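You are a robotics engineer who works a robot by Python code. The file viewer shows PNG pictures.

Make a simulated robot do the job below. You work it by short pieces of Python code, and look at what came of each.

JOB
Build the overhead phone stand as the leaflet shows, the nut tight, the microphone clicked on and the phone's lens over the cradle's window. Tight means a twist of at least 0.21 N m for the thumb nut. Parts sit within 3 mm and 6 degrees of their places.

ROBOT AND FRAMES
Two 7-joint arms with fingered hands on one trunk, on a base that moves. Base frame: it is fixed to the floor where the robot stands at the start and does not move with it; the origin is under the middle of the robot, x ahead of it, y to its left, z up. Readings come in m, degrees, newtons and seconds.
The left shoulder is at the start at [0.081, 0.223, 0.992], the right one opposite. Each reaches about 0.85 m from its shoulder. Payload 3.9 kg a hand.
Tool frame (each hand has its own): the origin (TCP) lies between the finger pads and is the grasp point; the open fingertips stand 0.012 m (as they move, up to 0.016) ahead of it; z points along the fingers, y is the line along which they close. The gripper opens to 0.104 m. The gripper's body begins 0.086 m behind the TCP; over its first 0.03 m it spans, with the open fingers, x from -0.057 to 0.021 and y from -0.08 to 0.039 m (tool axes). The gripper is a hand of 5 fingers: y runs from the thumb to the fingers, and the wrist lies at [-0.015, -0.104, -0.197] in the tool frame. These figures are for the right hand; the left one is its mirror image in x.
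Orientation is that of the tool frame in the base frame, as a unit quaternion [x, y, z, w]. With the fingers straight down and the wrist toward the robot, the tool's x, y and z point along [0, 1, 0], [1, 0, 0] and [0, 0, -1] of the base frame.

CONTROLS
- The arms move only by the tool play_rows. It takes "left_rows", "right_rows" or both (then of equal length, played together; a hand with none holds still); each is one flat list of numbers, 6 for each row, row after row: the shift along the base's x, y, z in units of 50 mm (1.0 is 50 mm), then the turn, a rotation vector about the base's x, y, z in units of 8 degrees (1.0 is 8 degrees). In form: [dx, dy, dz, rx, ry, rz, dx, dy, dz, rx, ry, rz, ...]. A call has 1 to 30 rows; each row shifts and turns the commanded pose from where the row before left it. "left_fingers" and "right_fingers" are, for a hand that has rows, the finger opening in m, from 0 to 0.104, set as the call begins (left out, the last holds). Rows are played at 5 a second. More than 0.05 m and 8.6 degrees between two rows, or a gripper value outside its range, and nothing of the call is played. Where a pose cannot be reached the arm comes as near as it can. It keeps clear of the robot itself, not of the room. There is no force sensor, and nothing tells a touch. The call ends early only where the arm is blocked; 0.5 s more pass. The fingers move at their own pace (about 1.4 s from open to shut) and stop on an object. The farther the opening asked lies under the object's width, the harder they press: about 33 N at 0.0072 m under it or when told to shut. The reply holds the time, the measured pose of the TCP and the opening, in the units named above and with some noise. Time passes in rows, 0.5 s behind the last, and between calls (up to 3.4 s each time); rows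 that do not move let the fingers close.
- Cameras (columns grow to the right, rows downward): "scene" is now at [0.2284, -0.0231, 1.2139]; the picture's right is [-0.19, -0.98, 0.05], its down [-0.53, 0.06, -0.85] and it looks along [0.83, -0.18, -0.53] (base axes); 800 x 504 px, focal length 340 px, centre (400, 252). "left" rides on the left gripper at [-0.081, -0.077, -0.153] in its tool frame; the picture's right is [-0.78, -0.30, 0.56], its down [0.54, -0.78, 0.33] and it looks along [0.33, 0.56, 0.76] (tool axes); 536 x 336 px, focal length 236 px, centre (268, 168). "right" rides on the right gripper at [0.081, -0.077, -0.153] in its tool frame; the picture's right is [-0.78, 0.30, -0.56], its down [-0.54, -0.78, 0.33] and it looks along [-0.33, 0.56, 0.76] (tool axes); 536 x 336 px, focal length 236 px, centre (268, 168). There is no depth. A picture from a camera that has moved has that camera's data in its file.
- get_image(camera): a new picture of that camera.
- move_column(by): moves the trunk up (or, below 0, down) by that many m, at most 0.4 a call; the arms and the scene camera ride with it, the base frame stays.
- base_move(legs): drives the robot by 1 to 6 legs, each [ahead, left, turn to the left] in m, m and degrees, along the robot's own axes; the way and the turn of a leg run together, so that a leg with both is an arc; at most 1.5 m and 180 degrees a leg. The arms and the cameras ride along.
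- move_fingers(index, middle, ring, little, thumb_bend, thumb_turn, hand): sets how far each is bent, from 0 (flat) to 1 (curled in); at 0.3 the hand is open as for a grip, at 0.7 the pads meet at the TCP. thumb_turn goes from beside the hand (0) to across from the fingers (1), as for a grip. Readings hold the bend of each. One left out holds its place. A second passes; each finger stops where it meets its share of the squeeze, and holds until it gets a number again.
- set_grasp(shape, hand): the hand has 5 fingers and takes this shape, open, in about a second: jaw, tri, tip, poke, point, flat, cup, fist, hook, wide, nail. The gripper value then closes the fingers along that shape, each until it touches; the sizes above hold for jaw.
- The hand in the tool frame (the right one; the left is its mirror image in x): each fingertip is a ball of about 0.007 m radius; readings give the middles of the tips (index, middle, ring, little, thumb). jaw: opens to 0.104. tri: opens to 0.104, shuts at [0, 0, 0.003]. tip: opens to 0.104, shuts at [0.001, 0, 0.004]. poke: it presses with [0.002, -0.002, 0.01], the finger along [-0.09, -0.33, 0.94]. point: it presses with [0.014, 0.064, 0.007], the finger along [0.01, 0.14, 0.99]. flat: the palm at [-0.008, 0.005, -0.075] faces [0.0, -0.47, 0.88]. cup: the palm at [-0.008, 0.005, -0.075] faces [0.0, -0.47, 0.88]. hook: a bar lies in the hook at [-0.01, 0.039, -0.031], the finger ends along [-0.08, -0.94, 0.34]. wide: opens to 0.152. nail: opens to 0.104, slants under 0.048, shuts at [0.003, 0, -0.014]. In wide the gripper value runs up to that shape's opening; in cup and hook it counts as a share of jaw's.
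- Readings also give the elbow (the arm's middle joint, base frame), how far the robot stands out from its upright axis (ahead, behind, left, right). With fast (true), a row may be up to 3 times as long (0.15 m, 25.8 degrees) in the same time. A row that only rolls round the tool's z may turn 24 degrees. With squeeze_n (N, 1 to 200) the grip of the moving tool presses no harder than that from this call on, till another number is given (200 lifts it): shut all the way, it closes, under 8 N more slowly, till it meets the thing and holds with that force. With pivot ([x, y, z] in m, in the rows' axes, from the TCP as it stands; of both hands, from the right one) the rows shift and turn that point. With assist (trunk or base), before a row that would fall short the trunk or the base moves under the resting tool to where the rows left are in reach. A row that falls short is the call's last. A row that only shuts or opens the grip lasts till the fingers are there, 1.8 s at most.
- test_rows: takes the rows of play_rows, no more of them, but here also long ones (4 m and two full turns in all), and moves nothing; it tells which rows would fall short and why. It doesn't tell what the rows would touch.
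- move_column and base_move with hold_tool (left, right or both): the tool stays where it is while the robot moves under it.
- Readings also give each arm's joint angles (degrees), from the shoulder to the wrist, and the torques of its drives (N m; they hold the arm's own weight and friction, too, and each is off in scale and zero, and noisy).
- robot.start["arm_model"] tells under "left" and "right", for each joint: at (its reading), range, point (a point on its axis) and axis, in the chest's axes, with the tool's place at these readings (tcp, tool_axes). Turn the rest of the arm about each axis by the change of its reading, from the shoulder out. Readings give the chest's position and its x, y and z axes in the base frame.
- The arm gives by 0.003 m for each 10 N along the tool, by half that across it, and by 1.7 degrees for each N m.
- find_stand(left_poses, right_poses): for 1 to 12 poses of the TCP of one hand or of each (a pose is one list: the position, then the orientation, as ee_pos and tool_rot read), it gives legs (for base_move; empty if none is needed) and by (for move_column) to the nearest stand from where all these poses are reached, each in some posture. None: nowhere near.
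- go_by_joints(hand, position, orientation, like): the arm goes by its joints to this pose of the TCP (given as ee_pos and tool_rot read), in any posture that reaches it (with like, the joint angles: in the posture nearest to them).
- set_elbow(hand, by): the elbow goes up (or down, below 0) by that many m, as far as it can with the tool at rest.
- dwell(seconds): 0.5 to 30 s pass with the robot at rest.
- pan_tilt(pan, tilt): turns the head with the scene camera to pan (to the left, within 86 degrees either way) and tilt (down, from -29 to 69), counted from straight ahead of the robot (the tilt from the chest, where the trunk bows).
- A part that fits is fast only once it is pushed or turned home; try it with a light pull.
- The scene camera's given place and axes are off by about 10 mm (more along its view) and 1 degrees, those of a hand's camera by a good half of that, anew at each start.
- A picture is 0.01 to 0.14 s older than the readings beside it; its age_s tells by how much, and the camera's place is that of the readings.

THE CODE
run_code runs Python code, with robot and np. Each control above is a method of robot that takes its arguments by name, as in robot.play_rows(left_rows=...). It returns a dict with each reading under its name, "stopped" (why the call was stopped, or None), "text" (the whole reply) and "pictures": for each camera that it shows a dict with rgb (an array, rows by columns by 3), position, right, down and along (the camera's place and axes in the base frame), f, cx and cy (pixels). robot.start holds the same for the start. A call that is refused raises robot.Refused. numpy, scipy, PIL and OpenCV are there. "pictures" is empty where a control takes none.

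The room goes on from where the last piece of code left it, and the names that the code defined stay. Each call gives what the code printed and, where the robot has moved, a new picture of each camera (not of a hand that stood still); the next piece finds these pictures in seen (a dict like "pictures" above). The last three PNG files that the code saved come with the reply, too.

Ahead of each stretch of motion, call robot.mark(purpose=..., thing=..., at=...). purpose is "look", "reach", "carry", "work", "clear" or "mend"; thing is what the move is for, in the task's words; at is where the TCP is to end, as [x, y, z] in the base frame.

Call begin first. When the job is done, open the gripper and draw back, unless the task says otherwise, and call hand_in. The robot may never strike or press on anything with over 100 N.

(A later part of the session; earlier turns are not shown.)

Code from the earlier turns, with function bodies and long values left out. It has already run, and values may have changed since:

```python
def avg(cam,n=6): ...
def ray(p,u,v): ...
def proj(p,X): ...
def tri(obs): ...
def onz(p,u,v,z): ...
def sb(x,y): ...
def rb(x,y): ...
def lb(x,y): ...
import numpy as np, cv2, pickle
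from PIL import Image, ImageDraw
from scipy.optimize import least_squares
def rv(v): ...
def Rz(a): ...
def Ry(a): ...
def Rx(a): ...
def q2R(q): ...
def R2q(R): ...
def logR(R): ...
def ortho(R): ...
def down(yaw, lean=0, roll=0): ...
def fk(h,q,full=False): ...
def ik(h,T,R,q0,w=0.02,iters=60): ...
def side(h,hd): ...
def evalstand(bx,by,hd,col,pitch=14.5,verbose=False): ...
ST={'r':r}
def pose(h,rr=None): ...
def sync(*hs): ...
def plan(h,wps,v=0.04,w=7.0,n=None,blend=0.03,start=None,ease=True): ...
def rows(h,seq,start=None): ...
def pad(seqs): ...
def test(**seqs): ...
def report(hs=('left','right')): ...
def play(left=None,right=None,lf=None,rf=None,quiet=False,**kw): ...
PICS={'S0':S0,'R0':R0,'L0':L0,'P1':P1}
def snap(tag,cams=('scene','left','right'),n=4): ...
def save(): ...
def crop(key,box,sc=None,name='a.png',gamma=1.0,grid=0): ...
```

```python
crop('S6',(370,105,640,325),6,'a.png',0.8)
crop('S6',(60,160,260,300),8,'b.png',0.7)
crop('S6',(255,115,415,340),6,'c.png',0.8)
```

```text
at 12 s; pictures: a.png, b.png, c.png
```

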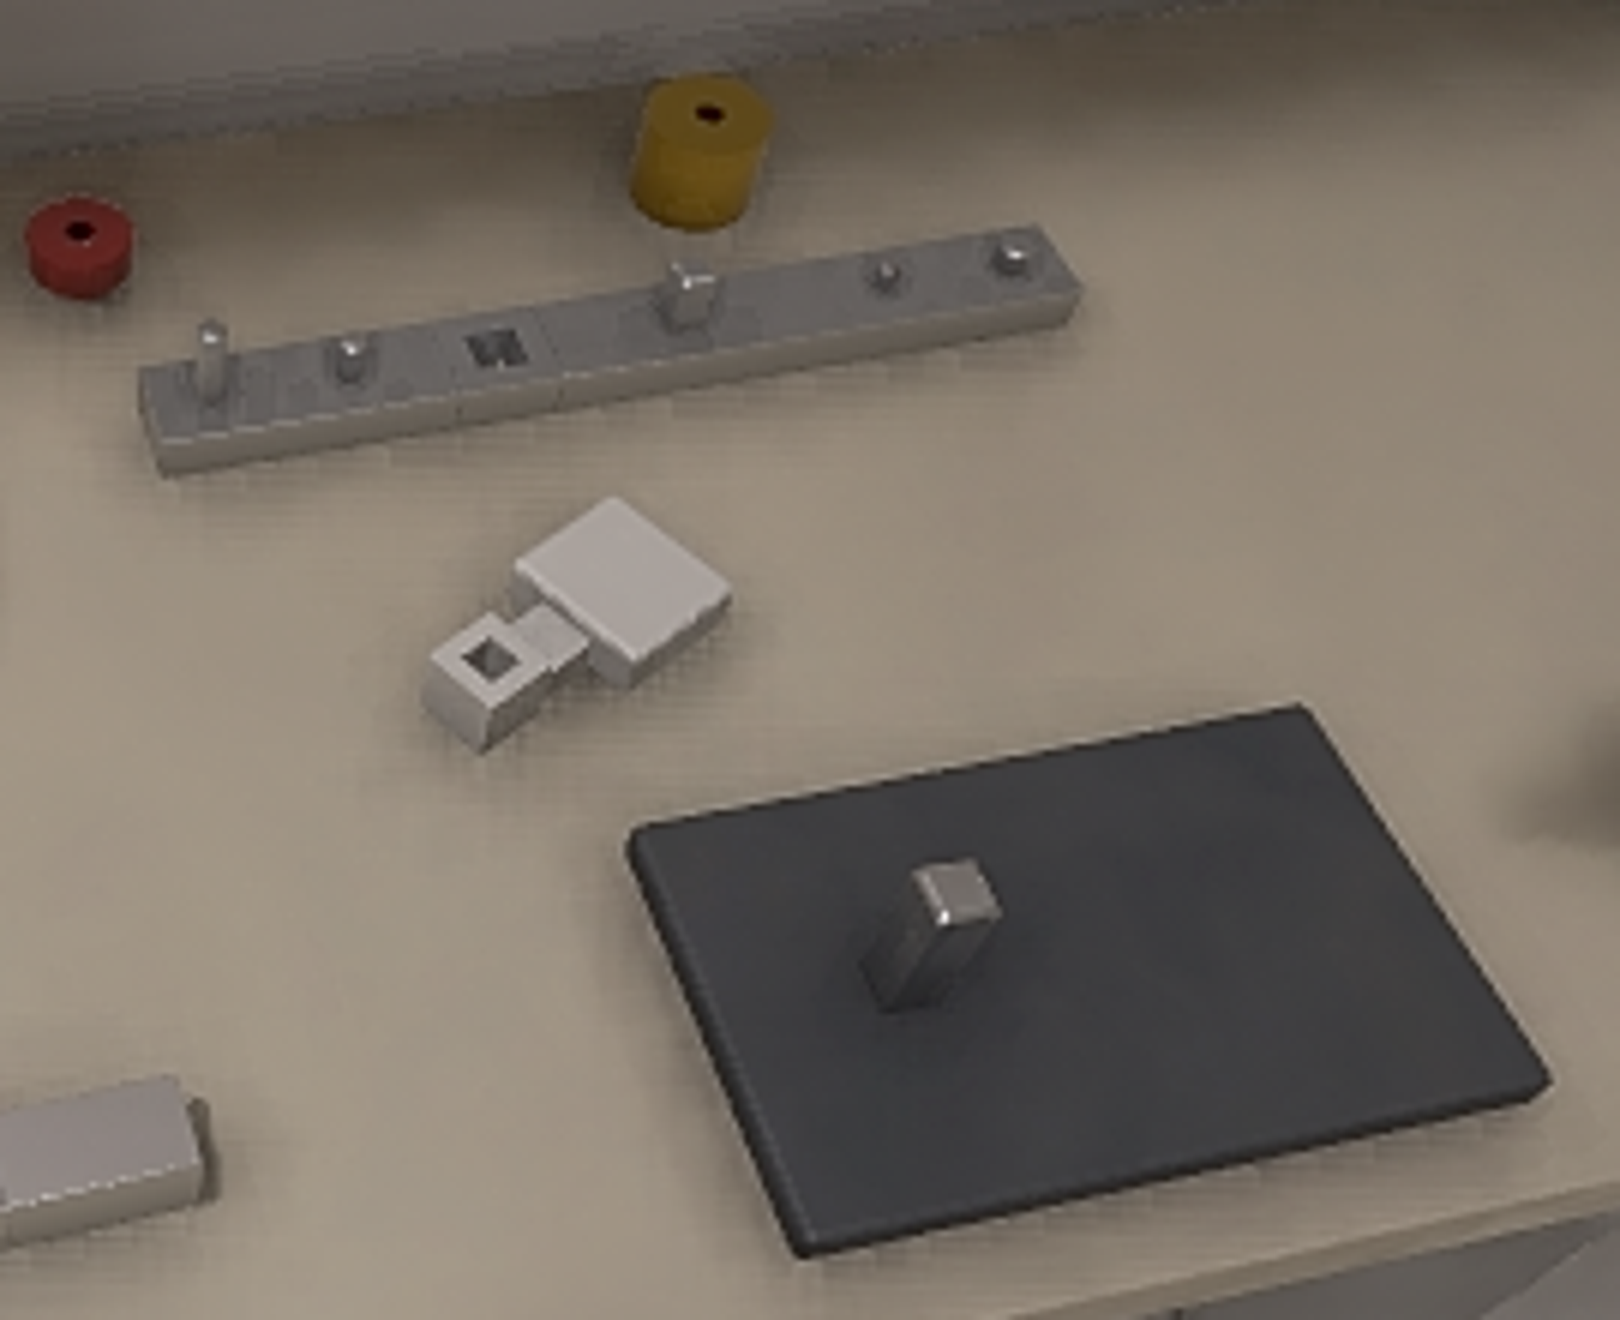

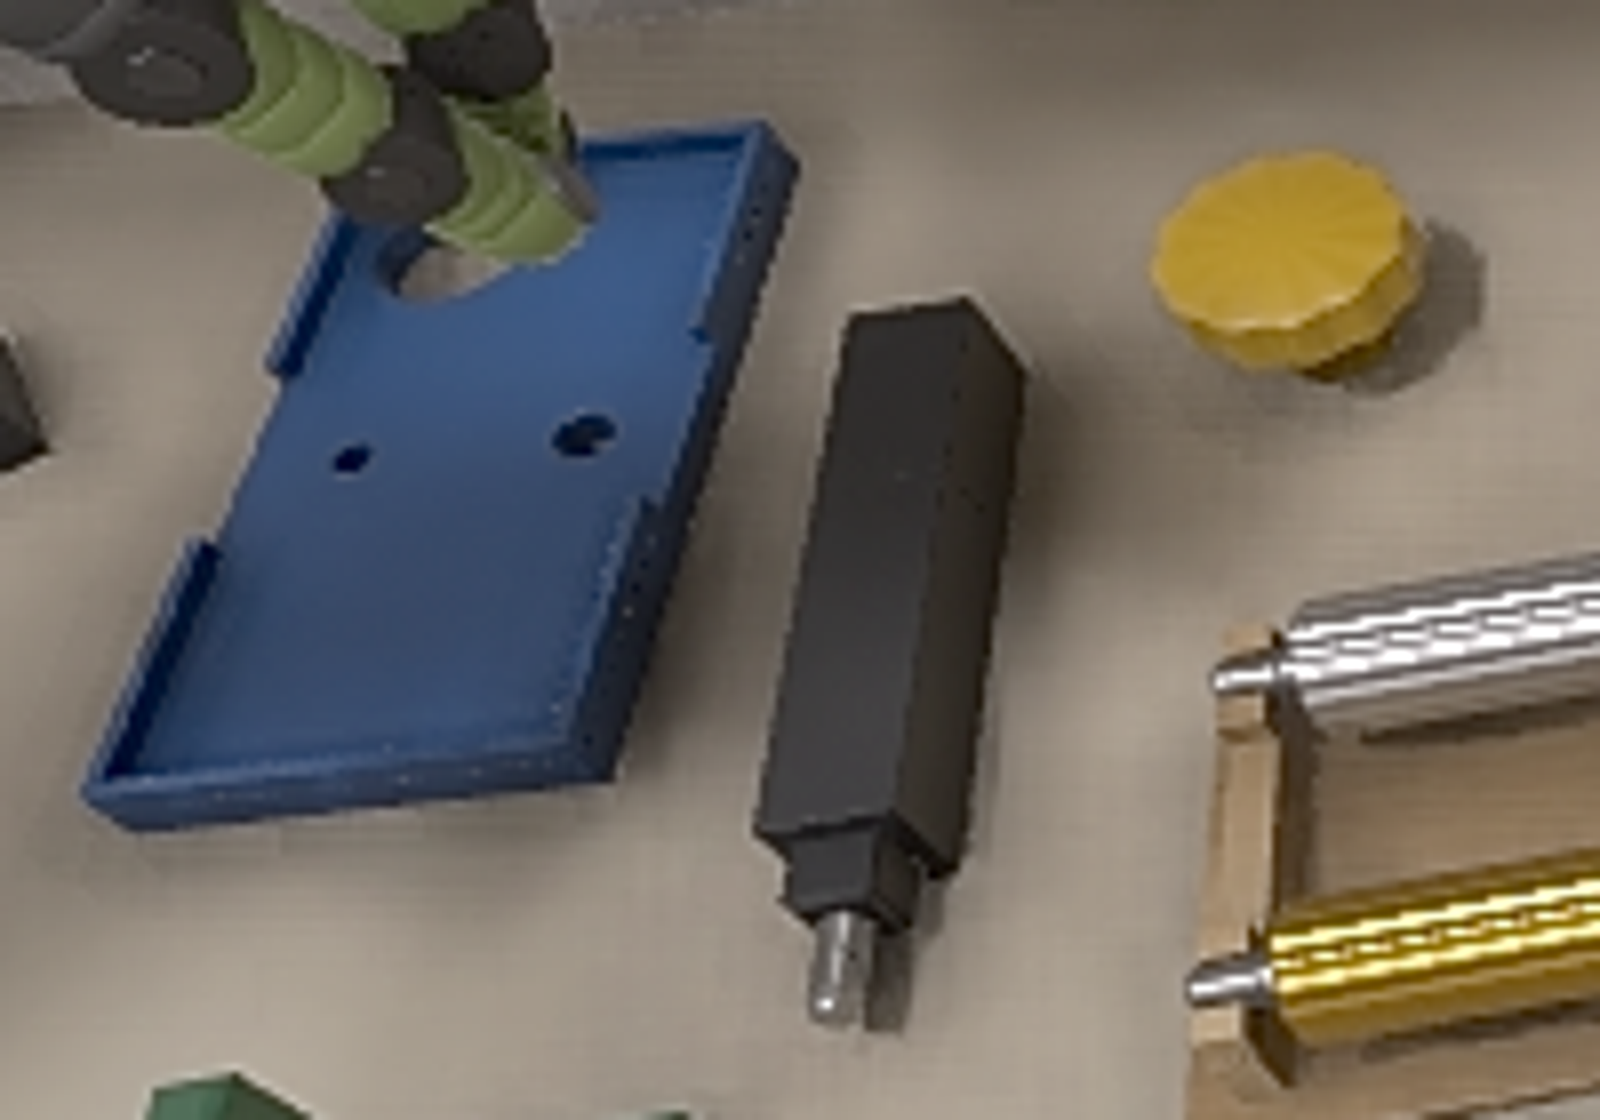

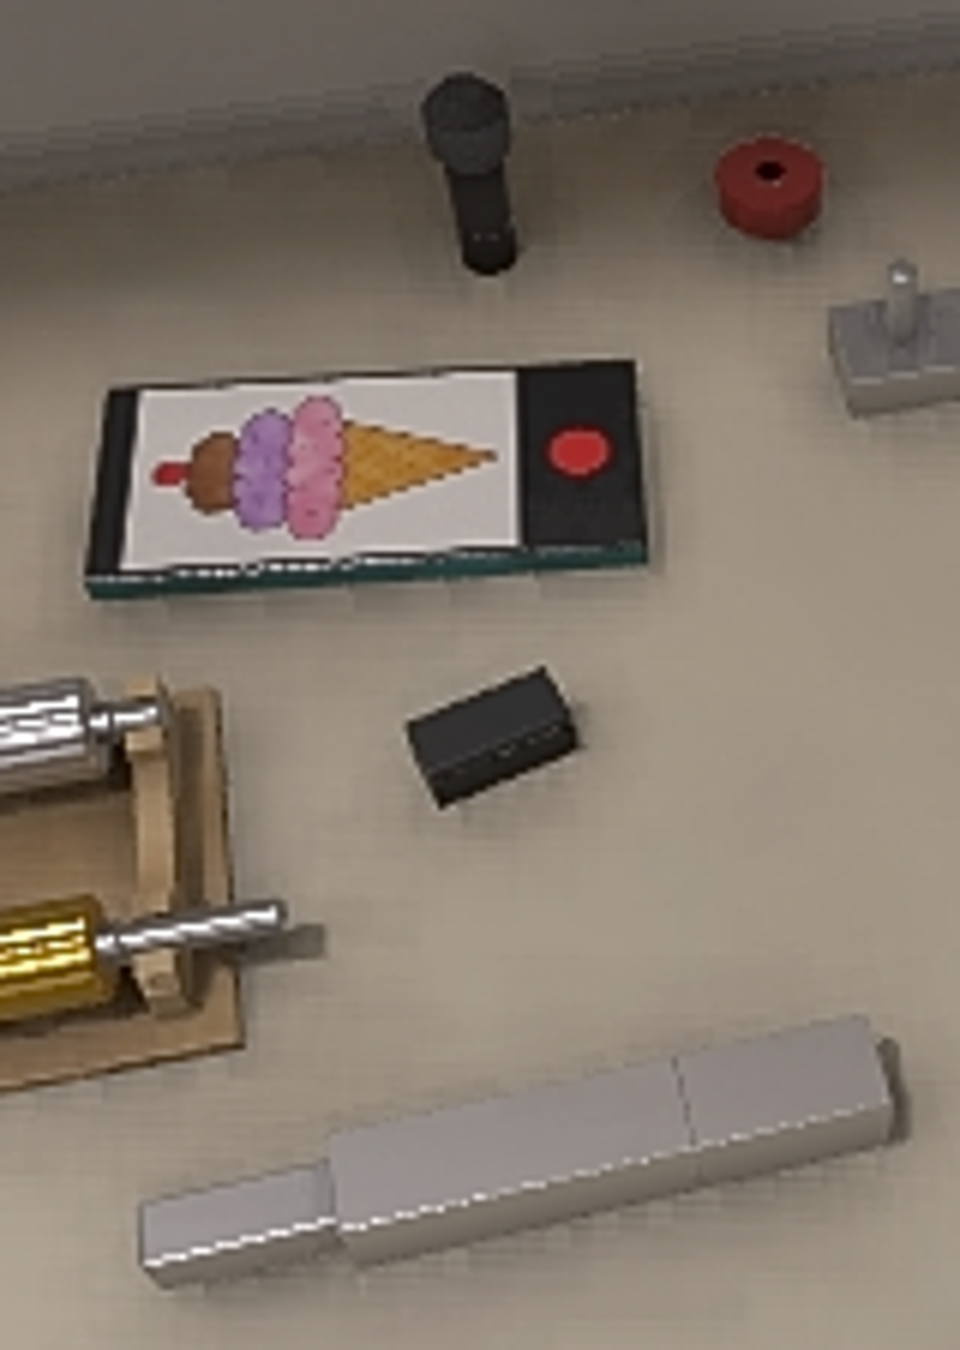

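```python
def C(key,x0,y0,sc): return lambda X,Y:(key,x0+X/sc,y0+Y/sc)
s0=C('S0',160,220,3);r0=C('R0',0,0,3);l0=C('L0',0,0,3);r2=C('R2',0,0,3);r4=C('R4',0,0,3);l4=C('L4',180,0,4);l2=C('L2',170,0,5)
s6a=C('S6',370,105,6);s6b=C('S6',60,160,8);s6c=C('S6',255,115,6);s6=C('S6',0,0,2);s5=C('S5',0,0,1);s4=C('S4',0,0,1);s3=C('S3',0,0,1);s2=C('S2',0,0,1)
PT={'reddot':[s0(782,172),r0(516,105),l0(1112,214),r2(814,101),l4(354,347),l2(291,87),s6c(579,451),s3(87.5,353),s2(421.5,469)],
'nut':[s0(820,87),r0(644,91),l0(1107,98),r2(917,95),l4(215,305),s6a(80,231),s6c(770,171),s5(341.5,446),s3(106,310.5)],
'base c1':[s0(1080,259),r0(661,358),l0(1497,118),r4(356,232),s6a(632,828)],
'base c2':[s0(1193,378),r0(612,481),r4(184,464),s6a(803,1245)],
'base c3':[s0(1413,318),r0(834,578),r4(697,650),s6a(1552,1080)],
'base c4':[s0(1288,215),r4(752,440),s6a(1305,703),s4(226,426)],
'boomhole':[s0(975,119),r0(733,218),l0(1293,12),r2(1003,235),r4(549,35),l4(319,119),s6a(497,347),s5(417,468)],
'lamphole':[s0(1015,207),r0(657,285),l0(1386,102),r2(957,298),r4(362,103),l4(494,45),s6a(490,659)],
'weight':[s0(1023,49),r0(836,215),r2(1092,240),r4(739,53),l4(221,65),s6a(709,113),s5(448,416.5),s4(58,377.5)],
'stubtop':[s0(1207,252),r0(720,417),r4(429,338),s6a(958,890)],
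'knob':[s0(508,174),l0(896,364),l4(283,715),l2(185,351),s6b(1280,240)],
'screwR':[s0(416,448),l0(958,607),l4(848,860),s6(305,654)],
'cone':[s0(754,175),r0(485,84),l0(1085,234),r2(790,77),l4(349,383),l2(282,118),s6c(499,455)],
'michead':[s0(726,65),l0(1012,148),l4(164,393),l2(128,124),s6c(466,120)],
'cradlehole':[s0(302,230),l0(797,480),l2(169,595),s6b(584,435)],
'cradlehole2':[s0(235,238),l0(762,506),l4(298,1187),s6b(351,459)],
'screwL':[s0(98,519),l2(489,683)],
'tile1':[r0(195,599),r2(322,603),s6(686,866)],
'tile2':[r0(530,699),r2(640,733),r4(398,757),s6(960,797),l2(1025,380)],
'leafBR':[('S0',675,119.7),r0(1402,240),('S5',335+1595/5,40+1145/5),('S4',1625/6,1050/6),('S2',445+1452/7,150+1028/7)],
'leafTL':[('S5',335+5/5,40+35/5),('S2',445+68/7,150+57/7)],
'leafdot':[('S0',470+1172/6,636/6),r0(1426,176),('S5',335+1502/5,40+1056/5),('S4',1516/6,944/6),('S2',445+1363/7,150+949/7)],
}
CAL={'scene':np.zeros(6),'left':np.zeros(6),'right':np.zeros(6)}
DP={}
def cam(key,cal=None,dp=None):
    p=PICS[key];c=(cal or CAL)[p['cam']]
    if 'R' not in p: p['R']=ortho(np.c_[p['right'],p['down'],p['along']])
    d=(DP if dp is None else dp).get(key)
    if d is not None:c=c+d
    R=p['R']@rv(c[3:6]);t=p['position']+p['R']@c[:3]
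    return dict(position=t,right=R[:,0],down=R[:,1],along=R[:,2],R=R,f=p['f'],cx=p['cx'],cy=p['cy'],rgb=p['rgb'])
def T3(obs): return tri([(cam(k),u,v) for k,u,v in obs])
names=list(PT);X0=np.array([T3(PT[n])[0] for n in names])
def res(x):
    cal={c:x[6*i:6*i+6] for i,c in enumerate(['scene','left','right'])};X=x[18:].reshape(-1,3);out=[]
    cs={k:cam(k,cal) for k in PICS}
    for n,Xi in zip(names,X):
        for k,u,v in PT[n]: out+=list((proj(cs[k],Xi)-[u,v])/0.6)
    for c,sg in zip(cal,[1,.6,.6]): out+=list(cal[c][:3]/(0.01*sg))+list(cal[c][3:]/(0.0175*sg))
    return np.array(out)
sol=least_squares(res,np.r_[np.zeros(18),X0.ravel()],loss='soft_l1',x_scale=0.01)
for i,c in enumerate(['scene','left','right']): CAL[c]=sol.x[6*i:6*i+6];print(c,CAL[c][:3]*1e3,np.degrees(CAL[c][3:]))
cov=np.linalg.inv(sol.jac.T@sol.jac);print(np.sqrt(np.diag(cov))[:18]*1e3)
for n in names: X,e=T3(PT[n]);print(n,X,[(o[0],x) for o,x in zip(PT[n],e)])
```

```text
scene [ -1.8121  -9.1882 -16.3484] [-0.7079  0.7767 -1.1022]
left [ 0.3953  2.8807 -2.7495] [0.2618 0.1897 0.2077]
right [-1.1876  1.1635 -3.8977] [-0.4746 -0.3277  0.2989]
[1.068  1.2252 0.7312 1.7957 1.2405 0.7049 1.6166 1.608  1.4068 2.7736 2.307  1.8576 1.4294 1.3162 1.1327 1.8223 2.0891 1.7286]
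reddot [ 0.7882 -0.2047  0.7875] [('S0', [-0.2, 0.1]), ('R0', [-0.2, 0.3]), ('L0', [-0.0, 0.3]), ('R2', [-0.1, -0.5]), ('L4', [0.1, 0.5]), ('L2', [0.2, 0.1]), ('S6', [0.1, 0.1]), ('S3', [-0.4, 0.1]), ('S2', [1.2, -1.4])]
nut [ 0.8868 -0.2601  0.7954] [('S0', [-0.1, 0.1]), ('R0', [-0.6, -0.4]), ('L0', [-0.2, -0.9]), ('R2', [0.5, -0.0]), ('L4', [0.0, 0.6]), ('S6', [-0.2, 0.1]), ('S6', [-0.2, 0.1]), ('S5', [0.8, 1.3]), ('S3', [0.7, -0.2])]
base c1 [ 0.6727 -0.3817  0.7897] [('S0', [0.1, -0.1]), ('R0', [-0.6, -0.4]), ('L0', [-0.2, -0.7]), ('R4', [0.5, 0.7]), ('S6', [0.3, 0.6])]
base c2 [ 0.5657 -0.3966  0.7915] [('S0', [-0.3, 0.1]), ('R0', [-0.0, 0.1]), ('R4', [-0.5, 0.2]), ('S6', [0.4, -0.5])]
base c3 [ 0.5921 -0.5711  0.7934] [('S0', [0.3, -0.2]), ('R0', [-0.1, 0.7]), ('R4', [-0.2, -0.5]), ('S6', [-0.8, -0.5])]
base c4 [ 0.6969 -0.5568  0.7925] [('S0', [-0.1, -0.1]), ('R4', [0.1, -0.0]), ('S6', [0.2, 0.8]), ('S4', [-0.4, -0.5])]
boomhole [ 0.8343 -0.3742  0.7938] [('S0', [0.2, -0.3]), ('R0', [-0.2, 0.4]), ('L0', [0.1, 0.4]), ('R2', [0.1, 0.2]), ('R4', [0.2, -0.6]), ('L4', [0.1, 0.2]), ('S6', [-0.2, 0.1]), ('S5', [-0.2, -0.8])]
lamphole [ 0.7188 -0.3534  0.7998] [('S0', [-0.0, -0.4]), ('R0', [0.1, -0.2]), ('L0', [0.3, 0.0]), ('R2', [-0.5, -0.2]), ('R4', [0.2, 0.1]), ('L4', [0.3, 0.1]), ('S6', [0.4, 0.1])]
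weight [ 0.9151 -0.4496  0.8073] [('S0', [0.1, -0.1]), ('R0', [0.4, -0.1]), ('R2', [0.3, -0.2]), ('R4', [0.4, 0.0]), ('L4', [0.1, 0.3]), ('S6', [0.0, 0.1]), ('S5', [-0.4, 1.3]), ('S4', [-0.2, -0.2])]
stubtop [ 0.6262 -0.4319  0.8319] [('S0', [0.4, -0.0]), ('R0', [-0.0, 0.4]), ('R4', [0.2, -0.5]), ('S6', [-0.9, -0.2])]
knob [ 0.7818 -0.0104  0.805 ] [('S0', [-0.3, 0.1]), ('L0', [-0.0, 0.0]), ('L4', [0.0, -0.4]), ('L2', [-0.6, -0.0]), ('S6', [0.6, 0.9])]
screwR [0.5801 0.0392 0.7846] [('S0', [0.2, 0.4]), ('L0', [-0.0, 0.1]), ('L4', [0.1, -0.1]), ('S6', [-0.2, -0.7])]
cone [ 0.7876 -0.1832  0.7878] [('S0', [-0.5, -0.2]), ('R0', [0.8, 0.2]), ('L0', [0.6, 0.0]), ('R2', [-0.2, -0.6]), ('L4', [0.1, 0.6]), ('L2', [0.2, -0.3]), ('S6', [-0.2, 0.2])]
michead [ 0.8741 -0.1779  0.8268] [('S0', [0.1, 0.4]), ('L0', [-0.1, -0.2]), ('L4', [-0.1, 0.1]), ('L2', [-0.0, -0.1]), ('S6', [-0.1, -0.0])]
cradlehole [0.7597 0.1198 0.7855] [('S0', [-0.1, 0.4]), ('L0', [-0.4, -0.2]), ('L2', [-0.0, -0.2]), ('S6', [0.4, 0.3])]
cradlehole2 [0.7559 0.1593 0.7871] [('S0', [-0.3, -0.2]), ('L0', [0.2, -0.0]), ('L4', [0.2, 0.0]), ('S6', [0.0, -0.1])]
screwL [0.5589 0.1823 0.7835] [('S0', [-0.0, 1.1]), ('L2', [-0.8, -0.1])]
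tile1 [ 0.517  -0.1007  0.0083] [('R0', [0.1, -0.1]), ('R2', [0.3, 0.3]), ('S6', [-0.5, 0.1])]
tile2 [ 0.5842 -0.5459  0.004 ] [('R0', [-0.2, -0.0]), ('R2', [0.0, 0.0]), ('R4', [0.0, 0.1]), ('S6', [0.2, -0.2]), ('L2', [-0.0, 0.0])]
leafBR [ 0.8028 -0.6857  1.1259] [('S0', [0.0, 0.2]), ('R0', [-0.0, 0.1]), ('S5', [0.2, -0.1]), ('S4', [-0.4, -0.6]), ('S2', [0.1, 0.3])]
leafTL [ 0.8934 -0.2531  1.3839] [('S5', [-0.1, 0.3]), ('S2', [0.1, -0.2])]
leafdot [ 0.8148 -0.6616  1.1482] [('S0', [-0.0, 0.0]), ('R0', [-0.6, 0.1]), ('S5', [0.3, 0.0]), ('S4', [0.1, -0.1]), ('S2', [-0.1, -0.3])]
at 12 s; pictures: none, as the robot has not moved
```

```python
def Z(o,z): return onz(cam(o[0]),o[1],o[2],z)
def pr(nm,*obs):
    X,e=T3(obs);print(nm,X,e);return X
pr('lp top far end',s6c(868,1015),l4(729,75),r2(798,303),r0(461,302))
pr('lp top near end',s6c(888,1098),l4(783,44))
pr('lp sh far',s6c(328,1137),l4(788,295),r2(606,169),r0(243,197))
pr('lp sh near',s6c(341,1230),l4(856,262),r2(579,207))
pr('lp sp far',s6c(140,1203),l4(830,378))
pr('lp sp near',s6c(143,1263),l4(875,358))
pr('lp line far',s6c(675,1056),l4(750,143))
print('lp bottom',Z(s6c(893,1140),0.779),Z(s6c(358,1268),0.779))
pr('up far L',s6b(850,314),l4(280,912));pr('up far R',s6b(966,297),l4(278,858))
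pr('up near L',s6b(755,830),l4(562,882));pr('up near R',s6b(893,812),l4(556,817))
pr('up sp R',s6b(868,897),l4(603,830));pr('up sp L',s6b(782,902),l4(605,868));pr('stud tip',s6b(830,1012),l4(668,846))
print('boom',[Z(s6a(*u),0.792) for u in [(140,370),(158,445),(1085,290),(1038,225),(466,340),(510,328),(530,357),(485,368)]])
pr('wpin top',s6a(212,330),l4(298,197),r2(945,148));print(Z(s6a(212,395),0.792))
pr('mic stud',s6a(351,346),l4(310,160),r2(972,194));print(Z(s6a(350,372),0.792))
pr('lamp peg',s6a(693,272),r4(657,84),l4(310,36));print(Z(s6a(688,315),0.792))
pr('pin1',s6a(887,268),r4(754,164));pr('pin2',s6a(1013,252),r4(811,205))
for a,b in [((430,658),(328,76)),((492,612),(392,90)),((553,664),(398,137)),((490,710),(331,122)),((515,566),(442,97)),((614,495),(531,119)),((734,594),(546,199)),((634,660),(446,176))]: pr('lamp',s6a(*a),r4(*b))
print('phone',[Z(s6c(*u),0.7877) for u in [(110,386),(636,360),(645,540),(84,577),(140,392),(517,372),(519,545),(122,570)]])
pr('cr NL',s6b(82,792),l4(487,1290));pr('cr NR',s6b(580,745),l4(486,1018));print(Z(s6b(766,120),0.793),Z(l4(133,1214),0.793),Z(l4(192,1160),0.786))
print('wall',[Z(s6(*u),0.779) for u in [(600,287),(800,260),(1000,228),(1240,198)]], Z(l4(62,1340),0.779),Z(l4(195,100),0.779))
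print('table front',[Z(s6(*u),0.779) for u in [(0,892),(700,737),(1300,594)]])
pr('shelf R',s5(721,262),s4(324,172),s2(697,298),('S0',721,121))
```

```text
lp top far end [ 0.609  -0.2667  0.8013] [[-0.3, -0.0], [-0.2, -0.1], [0.1, -0.5], [0.0, 0.7]]
lp top near end [ 0.5887 -0.2697  0.8022] [[-0.0, 0.1], [-0.1, -0.0]]
lp sh far [ 0.59   -0.1542  0.799 ] [[0.5, -0.5], [-0.3, -0.3], [-0.8, -0.5], [-0.1, 0.5]]
lp sh near [ 0.5677 -0.1587  0.7963] [[1.3, 1.7], [1.0, 1.5], [1.8, -2.1]]
lp sp far [ 0.578  -0.1165  0.7978] [[-0.0, 0.0], [-0.0, -0.0]]
lp sp near [ 0.5646 -0.119   0.7993] [[0.0, -0.0], [0.0, 0.0]]
lp line far [ 0.6011 -0.2257  0.8026] [[-0.0, 0.2], [-0.2, -0.0]]
lp bottom [ 0.5895 -0.2716  0.779 ] [ 0.5684 -0.1573  0.779 ]
up far L [0.7723 0.0678 0.801 ] [[0.0, 0.5], [-0.5, -0.1]]
up far R [0.7759 0.0477 0.8014] [[0.0, 0.0], [-0.0, -0.0]]
up near L [0.6602 0.0516 0.8008] [[-0.1, 0.4], [-0.4, -0.1]]
up near R [0.6631 0.0307 0.8003] [[0.0, -0.0], [0.0, 0.0]]
up sp R [0.6495 0.0336 0.7954] [[-0.1, 0.3], [-0.3, -0.1]]
up sp L [0.648  0.0459 0.7971] [[-0.2, 0.6], [-0.6, -0.2]]
stud tip [0.6307 0.0372 0.7904] [[-0.3, 0.7], [-0.7, -0.3]]
boom [array([ 0.8328, -0.2742,  0.792 ]), array([ 0.8039, -0.2771,  0.792 ]), array([ 0.8505, -0.5501,  0.792 ]), array([ 0.879, -0.545,  0.792]), array([ 0.8396, -0.3667,  0.792 ]), array([ 0.8438, -0.38  ,  0.792 ]), array([ 0.8319, -0.3837,  0.792 ]), array([ 0.8282, -0.3703,  0.792 ])]
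wpin top [ 0.8215 -0.2932  0.8136] [[0.4, 1.0], [-0.6, -0.2], [-0.1, -0.3]]
[ 0.822  -0.2933  0.792 ]
mic stud [ 0.8275 -0.332   0.8022] [[0.3, 0.2], [-0.0, 0.1], [0.0, -0.2]]
[ 0.8288 -0.3324  0.792 ]
lamp peg [ 0.8413 -0.428   0.8086] [[-0.2, 1.6], [0.6, -0.7], [-0.5, -0.2]]
[ 0.8463 -0.4319  0.792 ]
pin1 [ 0.8536 -0.4895  0.7999] [[-0.0, 0.1], [0.1, -0.1]]
pin2 [ 0.8593 -0.5286  0.7994] [[0.0, -0.1], [-0.1, 0.1]]
lamp [ 0.7213 -0.3385  0.7983] [[-0.0, 0.1], [0.1, -0.1]]
lamp [ 0.7339 -0.3558  0.7998] [[-0.0, 0.0], [0.0, -0.0]]
lamp [ 0.7178 -0.3688  0.7976] [[-0.0, 0.3], [0.2, -0.3]]
lamp [ 0.7045 -0.3509  0.7975] [[-0.0, 0.4], [0.3, -0.4]]
lamp [ 0.7541 -0.3661  0.7935] [[-0.0, 0.0], [0.0, -0.0]]
lamp [ 0.7757 -0.396   0.7952] [[-0.0, 0.0], [0.0, -0.0]]
lamp [ 0.7434 -0.4219  0.7918] [[0.0, -0.3], [-0.2, 0.2]]
lamp [ 0.7182 -0.3896  0.7959] [[-0.0, 0.8], [0.6, -0.7]]
phone [array([ 0.8191, -0.0788,  0.7877]), array([ 0.8209, -0.2201,  0.7877]), array([ 0.7563, -0.2214,  0.7877]), array([ 0.7525, -0.0803,  0.7877]), array([ 0.8164, -0.0871,  0.7877]), array([ 0.8181, -0.1878,  0.7877]), array([ 0.7566, -0.1892,  0.7877]), array([ 0.7543, -0.0895,  0.7877])]
cr NL [0.68   0.1705 0.7928] [[-0.2, 0.5], [-0.5, -0.3]]
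cr NR [0.6881 0.0954 0.7887] [[0.0, -0.2], [0.2, 0.1]]
[0.8338 0.1054 0.793 ] [0.8267 0.1824 0.793 ] [0.808  0.1607 0.786 ]
wall [array([ 0.9146, -0.1119,  0.779 ]), array([ 0.9429, -0.2943,  0.779 ]), array([ 0.9816, -0.495 ,  0.779 ]), array([ 1.0192, -0.7585,  0.779 ])] [0.8663 0.2366 0.779 ] [ 0.9733 -0.4841  0.779 ]
table front [array([0.4615, 0.1577, 0.779 ]), array([ 0.5133, -0.2015,  0.779 ]), array([ 0.5783, -0.6049,  0.779 ])]
shelf R [ 0.8355 -0.8437  1.1208] [[-0.8, 2.0], [0.4, -0.5], [-0.9, -1.3], [0.8, 0.3]]
at 12 s; pictures: none, as the robot has not moved
```

```python
vis = r'''
from scipy.ndimage import map_coordinates, gaussian_filter
MOD={}   # name -> dict(sp=shape params (mm), fn=prims)
INST={}  # name -> dict(model, frame, p, R)
G={'zt':0.779}
def box(c,sz,b=0.6,skip=''): return dict(t='box',c=np.array(c,float)*1e-3,h=np.array(sz,float)*0.5e-3,b=b*1e-3,skip=skip)
def cyl(c,d,h,caps='tb',sides=True): return dict(t='cyl',c=np.array(c,float)*1e-3,r=d*0.5e-3,h=h*0.5e-3,caps=caps,sides=sides)
def sph(c,d): return dict(t='sph',c=np.array(c,float)*1e-3,r=d*0.5e-3)
def rect(c,sx,sy,n=1): return dict(t='rect',c=np.array(c,float)*1e-3,h=np.array([sx,sy])*0.5e-3,n=n)
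def circ(c,d,n=1): return dict(t='circ',c=np.array(c,float)*1e-3,r=d*0.5e-3,n=n)
def line(a,b): return dict(t='line',a=np.array(a,float)*1e-3,b=np.array(b,float)*1e-3)
def unit(v): return v/np.maximum(np.linalg.norm(v,axis=-1,keepdims=True),1e-12)
def ts(L,cnt,key,trim=0.0012):
    if key not in cnt: cnt[key]=int(np.clip(L/0.0025,2,40))
    f=min(trim/max(L,1e-6),0.3);return np.linspace(-1+2*f,1-2*f,cnt[key]) if cnt[key]>2 else np.array([-.3,.3])
def samples(prims,cl,cnt):
    P=[];T=[];W=[];I=[]
    def add(p,t,w,i): P.append(p);T.append(np.broadcast_to(t,p.shape));W.append(np.broadcast_to(w,len(p)).astype(float));I.append(np.full(len(p),i))
    E=np.eye(3)
    for i,q in enumerate(prims):
        if q['t']=='box':
            c,h,b=q['c'],q['h'],q['b']
            for a in range(3):
                j,k=(a+1)%3,(a+2)%3;t=ts(2*h[a],cnt,(i,a))
                for sj in(-1,1):
                    for sk in(-1,1):
                        nj,nk=sj*E[j],sk*E[k];e=c+nj*(h[j]-b)+nk*(h[k]-b);v=cl-e;v=unit(v-E[a]*v[a])
                        vj,vk=v@nj>0,v@nk>0;n=np.cross(E[a],v)
                        if n@(nj+nk)<0:n=-n
                        if vj and vk: n=unit(nj+nk);w=0.4 if min(v@nj,v@nk)>0.15 else 0
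                        elif vj or vk: w=1.
                        else: w=0.
                        if ('+-'[sj<0]+'xyz'[j]) in q['skip'] or ('+-'[sk<0]+'xyz'[k]) in q['skip']: w=0.
                        add(e+b*n+np.outer(t*h[a],E[a]),E[a],w,i)
        elif q['t']=='cyl':
            c,r,h=q['c'],q['r'],q['h'];v=cl-c;d=max(np.hypot(v[0],v[1]),r*1.001);a0=np.arctan2(v[1],v[0]);da=np.arccos(r/d)
            if q['sides']:
                for sg in(-1,1):
                    a=a0+sg*da;add(c+r*np.array([np.cos(a),np.sin(a),0])+np.outer(ts(2*h,cnt,(i,0))*h,E[2]),E[2],1.,i)
            n=cnt.setdefault((i,1),int(np.clip(2*np.pi*r/0.002,10,48)));a=np.arange(n)*2*np.pi/n;u=np.c_[np.cos(a),np.sin(a),0*a]
            for sg,nm in((1,'t'),(-1,'b')):
                if nm not in q['caps']:continue
                p=c+r*u+sg*h*E[2];fv=((cl-p)[:,2]*sg>0);sv=((cl-p)*u).sum(1)>0
                add(p,np.c_[-u[:,1],u[:,0],0*a],np.where(fv&sv,0.4,np.where(fv|sv,1.,0.)),i)
        elif q['t']=='sph':
            c,r=q['c'],q['r'];v=unit(cl-c);e1=unit(np.cross(v,[0.01,0.02,1]));e2=np.cross(v,e1);a=np.arange(24)*np.pi/12
            add(c+r*(np.outer(np.cos(a),e1)+np.outer(np.sin(a),e2)),np.outer(-np.sin(a),e1)+np.outer(np.cos(a),e2),1.,i)
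        elif q['t']=='rect':
            c,h=q['c'],q['h'];w=float((cl-c)[2]*q['n']>0)
            for a in(0,1):
                for sg in(-1,1): add(c+sg*h[1-a]*E[1-a]+np.outer(ts(2*h[a],cnt,(i,a))*h[a],E[a]),E[a],w,i)
        elif q['t']=='circ':
            c,r=q['c'],q['r'];n=cnt.setdefault((i,1),int(np.clip(2*np.pi*r/0.002,10,48)));a=np.arange(n)*2*np.pi/n;u=np.c_[np.cos(a),np.sin(a),0*a]
            add(c+r*u,np.c_[-u[:,1],u[:,0],0*a],float((cl-c)[2]*q['n']>0),i)
        elif q['t']=='line':
            a,b=q['a'],q['b'];t=(ts(np.linalg.norm(b-a),cnt,(i,0))+1)/2;add(a+np.outer(t,b-a),unit(b-a),1.,i)
    return np.vstack(P),np.vstack(T),np.concatenate(W),np.concatenate(I)
def hits(prims,P,cl,own=None,grow=-0.0002):
    D=cl-P;L=np.linalg.norm(D,axis=1);D=D/L[:,None];out=np.zeros(len(P),bool)
    for i,q in enumerate(prims):
        if q['t'] not in('box','cyl','sph'):continue
        O=P-q['c'];Ds=np.where(np.abs(D)<1e-9,1e-9,D)
        if q['t']=='box':
            h=q['h']+grow;t1=(-h-O)/Ds;t2=(h-O)/Ds;lo=np.minimum(t1,t2).max(1);hi=np.maximum(t1,t2).min(1)
        else:
            k=2 if q['t']=='cyl' else 3;r=q['r']+grow
            A=(D[:,:k]**2).sum(1)+1e-12;B=(O[:,:k]*D[:,:k]).sum(1);Cc=(O[:,:k]**2).sum(1)-r*r;ds=B*B-A*Cc;sq=np.sqrt(np.maximum(ds,0))
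            lo=(-B-sq)/A;hi=np.where(ds>0,(-B+sq)/A,lo-1)
            if k==2:
                t1=(-q['h']-grow-O[:,2])/Ds[:,2];t2=(q['h']+grow-O[:,2])/Ds[:,2];lo=np.maximum(lo,np.minimum(t1,t2));hi=np.minimum(hi,np.maximum(t1,t2))
        m=(hi>lo)&(hi>0)&(lo<L)
        if own is not None:m&=own!=i
        out|=m
    return out
def prims(nm): m=MOD[INST[nm]['model']];return m['fn'](m['sp'])
def handpose(h,key=None):
    st=PICS[key]['st'] if key else ST['r'];return np.array(st[h+'_ee_pos']),q2R(st[h+'_tool_rot'])
def wpose(nm,key=None):
    o=INST[nm];f=o['frame']
    if f=='world':return o['p'],o['R']
    if f=='table':return o['p']+[0,0,G['zt']+(MOD[o['model']]['sp'][o['half']]*0.5e-3 if 'half' in o else 0)],o['R']
    p,R=handpose(f,key) if f in('left','right') else wpose(f,key)
    return p+R@o['p'],R@o['R']
MASK={}
def handcaps(key):
    st=PICS[key]['st'];caps=[]
    for h in('left','right'):
        p,R=handpose(h,key);tips=np.array(st[h+'_fingertips']);m=np.array([-1 if h=='left' else 1,1,1]);tips=tips*m;cs=[]
        for i,bx in enumerate([0.012,-0.010,-0.029,-0.046]):
            b=np.array([bx,0.02,-0.085-0.006*(i==3)]);t=tips[i];L=np.linalg.norm(t-b);bulge=np.sqrt(max(0.104**2-L*L,1e-5))/2;d=unit(t-b);n=np.array([0,d[2],-d[1]])
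            k1=b+(t-b)*0.42+n*bulge*0.85;k2=b+(t-b)*0.75+n*bulge*0.6
            cs+=[(b,k1,0.0115),(k1,k2,0.0105),(k2,t,0.009)]
        t=tips[4];b=np.array([0,-0.03,-0.1]);k=(b+t)/2+np.array([0,-0.008,0]);cs+=[(b,k,0.018),(k,t,0.0105)]
        for bx in(0.005,-0.038):cs+=[(np.array([bx,0.02,-0.09]),np.array([bx,-0.05,-0.15]),0.022)]
        cs+=[(np.array([-0.015,-0.05,-0.14]),np.array([-0.015,-0.13,-0.23]),0.048)]
        if PICS[key]['cam']!=h: cs+=[(np.array([0.085,-0.085,-0.163]),np.array([0.0,-0.085,-0.17]),0.022)]
        caps+=[(p+R@(a*m),p+R@(b*m),r) for a,b,r in cs]
        if PICS[key]['cam']!=h: caps.append((p+R@(np.array([-0.015,-0.13,-0.23])*m),np.array(st[h+'_elbow']),0.05))
    return caps
def caphit(caps,P,c):
    out=np.zeros(len(P),bool);D=c-P;L=np.linalg.norm(D,axis=1);D=D/L[:,None]
    for a,b,r in caps:
        for t in np.linspace(0,1,max(2,int(np.linalg.norm(b-a)/r*1.5)+1)):
            O=a+(b-a)*t-P;u=(O*D).sum(1);out|=(u>-0.003)&(u<L)&((O*O).sum(1)-u*u<r*r)
    return out
def wsamples(nm,key,c):
    p,R=wpose(nm,key);m=MOD[INST[nm]['model']];cl=R.T@(c['position']-p);pr=prims(nm)
    P,T,W,I=samples(pr,cl,m.setdefault('cnt',{}));return P@R.T+p,T@R.T,W,I,P,cl,pr
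def visible(nm,key,others=(),hands=True):
    c=cam(key);Pw,Tw,W,I,P,cl,pr=wsamples(nm,key,c)
    W=W*~hits(pr,P,cl,I)
    for i in INST[nm].get('off',()):W=W*(I!=i)
    for o in others:
        if o==nm:continue
        p,R=wpose(o,key);W=W*~hits(prims(o),(Pw-p)@R,R.T@(c['position']-p))
    if hands:W=W*~caphit(handcaps(key),Pw,c['position'])
    z=(Pw-c['position'])@c['along'];uv=proj(c,Pw);H,Wd=c['rgb'].shape[:2]
    W=W*((z>0.02)&(uv[:,0]>3)&(uv[:,0]<Wd-3)&(uv[:,1]>3)&(uv[:,1]<H-3))
    for poly in MASK.get(key,[]):
        poly=np.array(poly,np.float32);W=W*np.array([cv2.pointPolygonTest(poly,(float(a),float(b)),False)<0 for a,b in uv])
    t=unit(proj(c,Pw+Tw*1e-4)-uv);return uv,np.c_[-t[:,1],t[:,0]],W,I
def measure(key,uv,n,rad,thr=3.0):
    p=PICS[key]
    if 'sm' not in p:p['sm']=[gaussian_filter(p['rgb'][...,i].astype(np.float32),0.5) for i in range(3)]
    o=np.arange(-rad-1,rad+1.01,0.25);t=np.c_[n[:,1],-n[:,0]]
    X=uv[:,None,None,:]+o[None,:,None,None]*n[:,None,None,:]+np.array([-0.8,0,0.8])[None,None,:,None]*t[:,None,None,:]-0.5
    v=np.stack([map_coordinates(ch,[X[...,1],X[...,0]],order=1,mode='nearest').mean(2) for ch in p['sm']],-1)
    d=v[:,4:]-v[:,:-4];oo=o[2:-2];dm=d.mean(2,keepdims=True);g=np.sqrt(dm[...,0]**2+4*((d-dm)**2).mean(2))
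    pk=np.zeros_like(g,bool);pk[:,1:-1]=(g[:,1:-1]>=g[:,:-2])&(g[:,1:-1]>g[:,2:])
    sc=pk*np.sqrt(g)*np.exp(-0.5*(oo/(rad*0.8))**2);j=np.clip(sc.argmax(1),1,len(oo)-2);ii=np.arange(len(j))
    a,b,c=g[ii,j-1],g[ii,j],g[ii,j+1];off=oo[j]+0.25*np.clip(0.5*(a-c)/np.minimum(a-2*b+c,-1e-6),-1,1)
    # only the sample nearest to an edge may claim it
    return off,np.where(sc.max(1)>0,np.clip((b-thr)/8,0,1),0)
def bump(k,d):
    if k[0]=='cal':CAL[k[1]][k[2]]+=d
    elif k[0]=='dp':DP.setdefault(k[1],np.zeros(6))[k[2]]+=d
    elif k[0]=='sp':MOD[k[1]]['sp'][k[2]]+=d*1e3
    elif k[0]=='zt':G['zt']+=d
    elif k[0]=='pose':
        o=INST[k[1]]
        if k[2]<3:o['p']=o['p']+np.eye(3)[k[2]]*d
        else:
            dR=rv(np.eye(3)[k[2]-3]*d);pv=o.get('pivot',np.zeros(3));o['p']=o['p']+o['R']@pv-dR@o['R']@pv;o['R']=dR@o['R']
def chain(nm):
    out=[nm]
    while INST[out[-1]]['frame'] in INST:out.append(INST[out[-1]]['frame'])
    return out
def fit(pairs,free,rads=(3,2,1.5,1.5),occ=None,extra=None,verbose=True,hands=True):
    # pairs: [(inst,key)], free: {param: prior sigma}
    ks=list(free);x=np.array([CAL[k[1]][k[2]] if k[0]=='cal' else DP.get(k[1],np.zeros(6))[k[2]] if k[0]=='dp' else 0. for k in ks])
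    x=np.array([0. if (k[0]=='cal' and G.get('calrel')) else xi for k,xi in zip(ks,x)])
    sg=np.array([free[k] for k in ks])
    for rad in rads:
        blocks=[]
        for nm,key in pairs:
            uv,n,W,I=visible(nm,key,occ if occ is not None else [a for a,b in pairs if b==key],hands);idx=np.where(W>0)[0]
            if len(idx)<3:continue
            off,q=measure(key,uv[idx],n[idx],rad);w=W[idx]*q;ch=chain(nm);J=np.zeros((len(idx),len(ks)));c0=cam(key);Pw=wsamples(nm,key,c0)[0][idx]
            # thin out samples that crowd in the picture
            dd=np.linalg.norm(np.diff(uv[idx],axis=0),axis=1);w=w*np.clip(np.r_[dd,dd[-1]]/2.0,0.3,1)
            for j,k in enumerate(ks):
                isc=(k[0]=='cal' and k[1]==PICS[key]['cam'])or(k[0]=='dp' and k[1]==key)
                if not(isc or(k[0]=='sp' and k[1]==INST[nm]['model'])or(k[0]=='pose' and k[1] in ch)or(k[0]=='zt' and INST[ch[-1]]['frame']=='table')):continue
                bump(k,1e-5);u2=proj(cam(key),Pw) if isc else proj(c0,wsamples(nm,key,c0)[0][idx]);bump(k,-1e-5)
                J[:,j]=np.clip(((u2-uv[idx])*n[idx]).sum(1)/1e-5,-2e4,2e4)
            blocks.append((nm,key,J,off,w))
        if extra:
            e0=extra();J=np.zeros((len(e0),len(ks)))
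            for j,k in enumerate(ks):bump(k,1e-5);J[:,j]=(extra()-e0)/1e-5;bump(k,-1e-5)
            Je,ee=J,-e0
        J=np.vstack([b[2] for b in blocks]);e=np.concatenate([b[3] for b in blocks]);w=np.concatenate([b[4] for b in blocks]);dx=np.zeros(len(ks))
        for it in range(6):
            ww=w/(1+((e-J@dx)/(max(0.5,rad*(0.6 if it<2 else 0.3))))**2)/0.8**2
            A=J.T@(J*ww[:,None])+np.diag(1/sg**2);b=J.T@(ww*e)-x/sg**2
            if extra:A=A+Je.T@Je;b=b+Je.T@ee
            dx=np.linalg.solve(A,b)
        for k,d in zip(ks,dx):bump(k,d)
        x=x+dx
    sd=np.sqrt(np.diag(np.linalg.inv(A)))
    if verbose:
        print(' '.join(f"{b[0]}@{b[1]}:{b[4].sum():.0f}/{np.median(np.abs(b[3]-b[2]@dx)[b[4]>0]) if (b[4]>0).any() else -1:.2f}" for b in blocks))
    return {k:(xi,s_) for k,xi,s_ in zip(ks,x,sd)}
def show(key,names,box=None,sc=None,name='a.png',gamma=0.8,hands=True,pad=14,pts=(),size=(1500,1100),draw=True):
    U=[]
    for nm in names:
        uv,n,W,I=visible(nm,key,names,hands);U.append(uv[W>0])
    U=np.vstack(U) if U else np.zeros((0,2))
    if box is None:
        if len(U)==0:return Image.new('RGB',(50,50))
        box=(int(U[:,0].min()-pad),int(U[:,1].min()-pad),int(U[:,0].max()+pad),int(U[:,1].max()+pad))
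    sc=sc or max(1,int(min(size[0]/(box[2]-box[0]),size[1]/(box[3]-box[1]),14)))
    im=crop(key,box,sc,None,gamma);d=ImageDraw.Draw(im)
    if draw:
        for u,v in (U-box[:2])*sc:d.ellipse([u-1.3,v-1.3,u+1.3,v+1.3],fill=(0,255,255))
    for X in pts:
        u,v=(proj(cam(key),X)-box[:2])*sc;d.line([u-7,v,u+7,v],fill=(255,0,255));d.line([u,v-7,u,v+7],fill=(255,0,255))
    d.text((3,3),f'{key} x0={box[0]} y0={box[1]} sc={sc}',fill=(255,255,0))
    if name:im.save(name)
    return im
def mosaic(ims,name='a.png',cols=2):
    rs=[ims[i:i+cols] for i in range(0,len(ims),cols)];W=max(sum(i.width+4 for i in r_) for r_ in rs);H=sum(max(i.height for i in r_)+4 for r_ in rs)
    o=Image.new('RGB',(W,H));y=0
    for r_ in rs:
        x=0
        for i in r_:o.paste(i,(x,y));x+=i.width+4
        y+=max(i.height for i in r_)+4
    o.save(name)
def shows(keys,names,name='a.png',cols=2,size=(800,600),**kw): mosaic([show(k,names,name=None,size=size,**kw) for k in keys],name,cols)
def yawof(R): return np.degrees(np.arctan2(R[1,0],R[0,0]))
'''
open('vis.py','w').write(vis);exec(vis)
# all models in mm; stand frame: x away from the robot, -y toward the phone end
MOD['base']=dict(sp=dict(W=109.,L=177.,H=12.,cx=0.,cy=-44.,s=15.,sh=40.),fn=lambda s:[box([s['cx'],s['cy'],s['H']/2],[s['W'],s['L'],s['H']],2.0),box([0,0,s['H']+s['sh']/2],[s['s'],s['s'],s['sh']],1.0)])
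MOD['lp']=dict(sp=dict(w=22.,L=114.,s=15.,sh=40.),fn=lambda s:[box([0,0,s['L']/2],[s['w'],s['w'],s['L']],0.5),box([0,0,s['L']+s['sh']/2],[s['s'],s['s'],s['sh']],1.0,'-z')])
MOD['up']=dict(sp=dict(w=22.,L=114.,s=14.,sh=11.,d=7.,dh=20.),fn=lambda s:[box([0,0,s['L']/2],[s['w'],s['w'],s['L']],0.5),box([0,0,s['L']+s['sh']/2],[s['s'],s['s'],s['sh']],0.7,'-z'),cyl([0,0,s['L']+s['sh']+s['dh']/2],s['d'],s['dh'],'t')])
MOD['boom']=dict(sp=dict(W=29.,y0=99.,y1=-177.,H=13.,s=14.,yw=82.,dw=7.,hw=22.,ym=42.,dm=7.,hm=11.,yl=-57.,sl=10.,hl=16.,ya=-117.,da=5.,yb=-157.,db=8.,hp=6.),
  fn=lambda s:[box([0,(s['y0']+s['y1'])/2,s['H']/2],[s['W'],s['y0']-s['y1'],s['H']],0.5),rect([0,0,s['H']],s['s'],s['s']),cyl([0,s['yw'],s['H']+s['hw']/2],s['dw'],s['hw'],'t'),cyl([0,s['ym'],s['H']+s['hm']/2],s['dm'],s['hm'],'t'),box([0,s['yl'],s['H']+s['hl']/2],[s['sl'],s['sl'],s['hl']],0.7),cyl([0,s['ya'],s['H']+s['hp']/2],s['da'],s['hp'],'t'),cyl([0,s['yb'],s['H']+s['hp']/2],s['db'],s['hp'],'t')])
MOD['nut']=dict(sp=dict(d=30.,h=15.,dh=8.),fn=lambda s:[cyl([0,0,s['h']/2],s['d'],s['h']),circ([0,0,s['h']],s['dh'])])
MOD['wt']=dict(sp=dict(d=35.,h=29.,dh=8.),fn=lambda s:[cyl([0,0,s['h']/2],s['d'],s['h']),circ([0,0,s['h']],s['dh'])])
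MOD['mic']=dict(sp=dict(d=15.,zc=48.,D=22.),fn=lambda s:[cyl([0,0,s['zc']/2],s['d'],s['zc'],'b'),sph([0,0,s['zc']],s['D'])])
MOD['lamp']=dict(sp=dict(a=22.,ah=20.,s=11.,nw=16.,nh=12.,x0=26.,x1=66.,W=40.,H=14.),fn=lambda s:[box([0,0,s['ah']/2],[s['a'],s['a'],s['ah']],0.5),rect([0,0,s['ah']],s['s'],s['s']),box([-(s['a']/2+s['x0'])/2,0,s['nh']/2],[s['x0']-s['a']/2,s['nw'],s['nh']],0.5,'+x-x'),box([-(s['x0']+s['x1'])/2,0,s['H']/2],[s['x1']-s['x0'],s['W'],s['H']],1.0)])
MOD['phone']=dict(sp=dict(L=142.,W=67.,H=9.,px=12.,pl=101.,pw=62.,dx=-54.,dd=16.),fn=lambda s:[box([0,0,s['H']/2],[s['L'],s['W'],s['H']],0.7),rect([s['px'],0,s['H']],s['pl'],s['pw']),circ([s['dx'],0,s['H']],s['dd'])])
def cradfn(s):
    L,W,H,F,t,g=s['L'],s['W'],s['H'],s['F'],s['t'],s['g'];o=[box([0,0,F/2],[L,W,F],0.3,'+z')];zc=(H+F)/2;hh=H-F
    for a in(-1,1):
        o.append(box([a*(L-t)/2,0,zc],[t,W,hh],0.3,'-z'))
        for b in(-1,1):o.append(box([a*(L/2-t+g/2)/2,b*(W-t)/2,zc],[L/2-t-g/2,t,hh],0.3,'-z'+('+x' if a>0 else '-x')))
    return o+[circ([0,s['ya'],F],s['da']),circ([0,s['yb'],F],s['db']),circ([s['wx'],s['wy'],F],s['wd'])]
MOD['crad']=dict(sp=dict(L=151.,W=76.,H=13.,F=7.,t=3.,g=50.,ya=20.,yb=-20.,da=6.,db=9.,wx=52.,wy=15.,wd=26.),fn=cradfn)
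MOD['front']=dict(sp={},fn=lambda s:[line([0,y,0],[0,y-250,0]) for y in (440,190,-60,-310)])
def put(nm,model,frame,p,R,**kw): INST[nm]=dict(model=model,frame=frame,p=np.array(p,float),R=np.array(R,float),**kw)
put('base','base','table',[0.6262,-0.4319,0],Rz(8.2))
put('lp','lp','table',[0.599,-0.2685,0],Rz(9.8)@Rx(-90),half='w')
put('up','up','table',[0.774,0.0578,0],Rz(8.4)@Ry(-90),half='w')
put('boom','boom','table',[0.8343,-0.3742,0],Rz(9.4))
put('nut','nut','table',[0.8868,-0.2601,0],np.eye(3));put('wt','wt','table',[0.9151,-0.4496,0],np.eye(3));put('mic','mic','table',[0.8741,-0.1779,0],np.eye(3))
put('lamp','lamp','table',[0.7188,-0.3534,0],Rz(180-53))
put('phone','phone','table',[0.7872,-0.1502,0],Rz(91.2))
put('crad','crad','table',[0.7578,0.1395,0],Rz(5.3))
put('front','front','table',[0.5133,-0.2015,0],Rz(8.7))
ALL=list(INST)
show('S6',ALL,(50,100,650,345),3,'a.png');show('R4',ALL,(0,0,536,336),3,'b.png');show('L4',ALL,(180,0,480,336),4,'c.png')
```

```text
at 12 s; pictures: a.png, b.png, c.png
```

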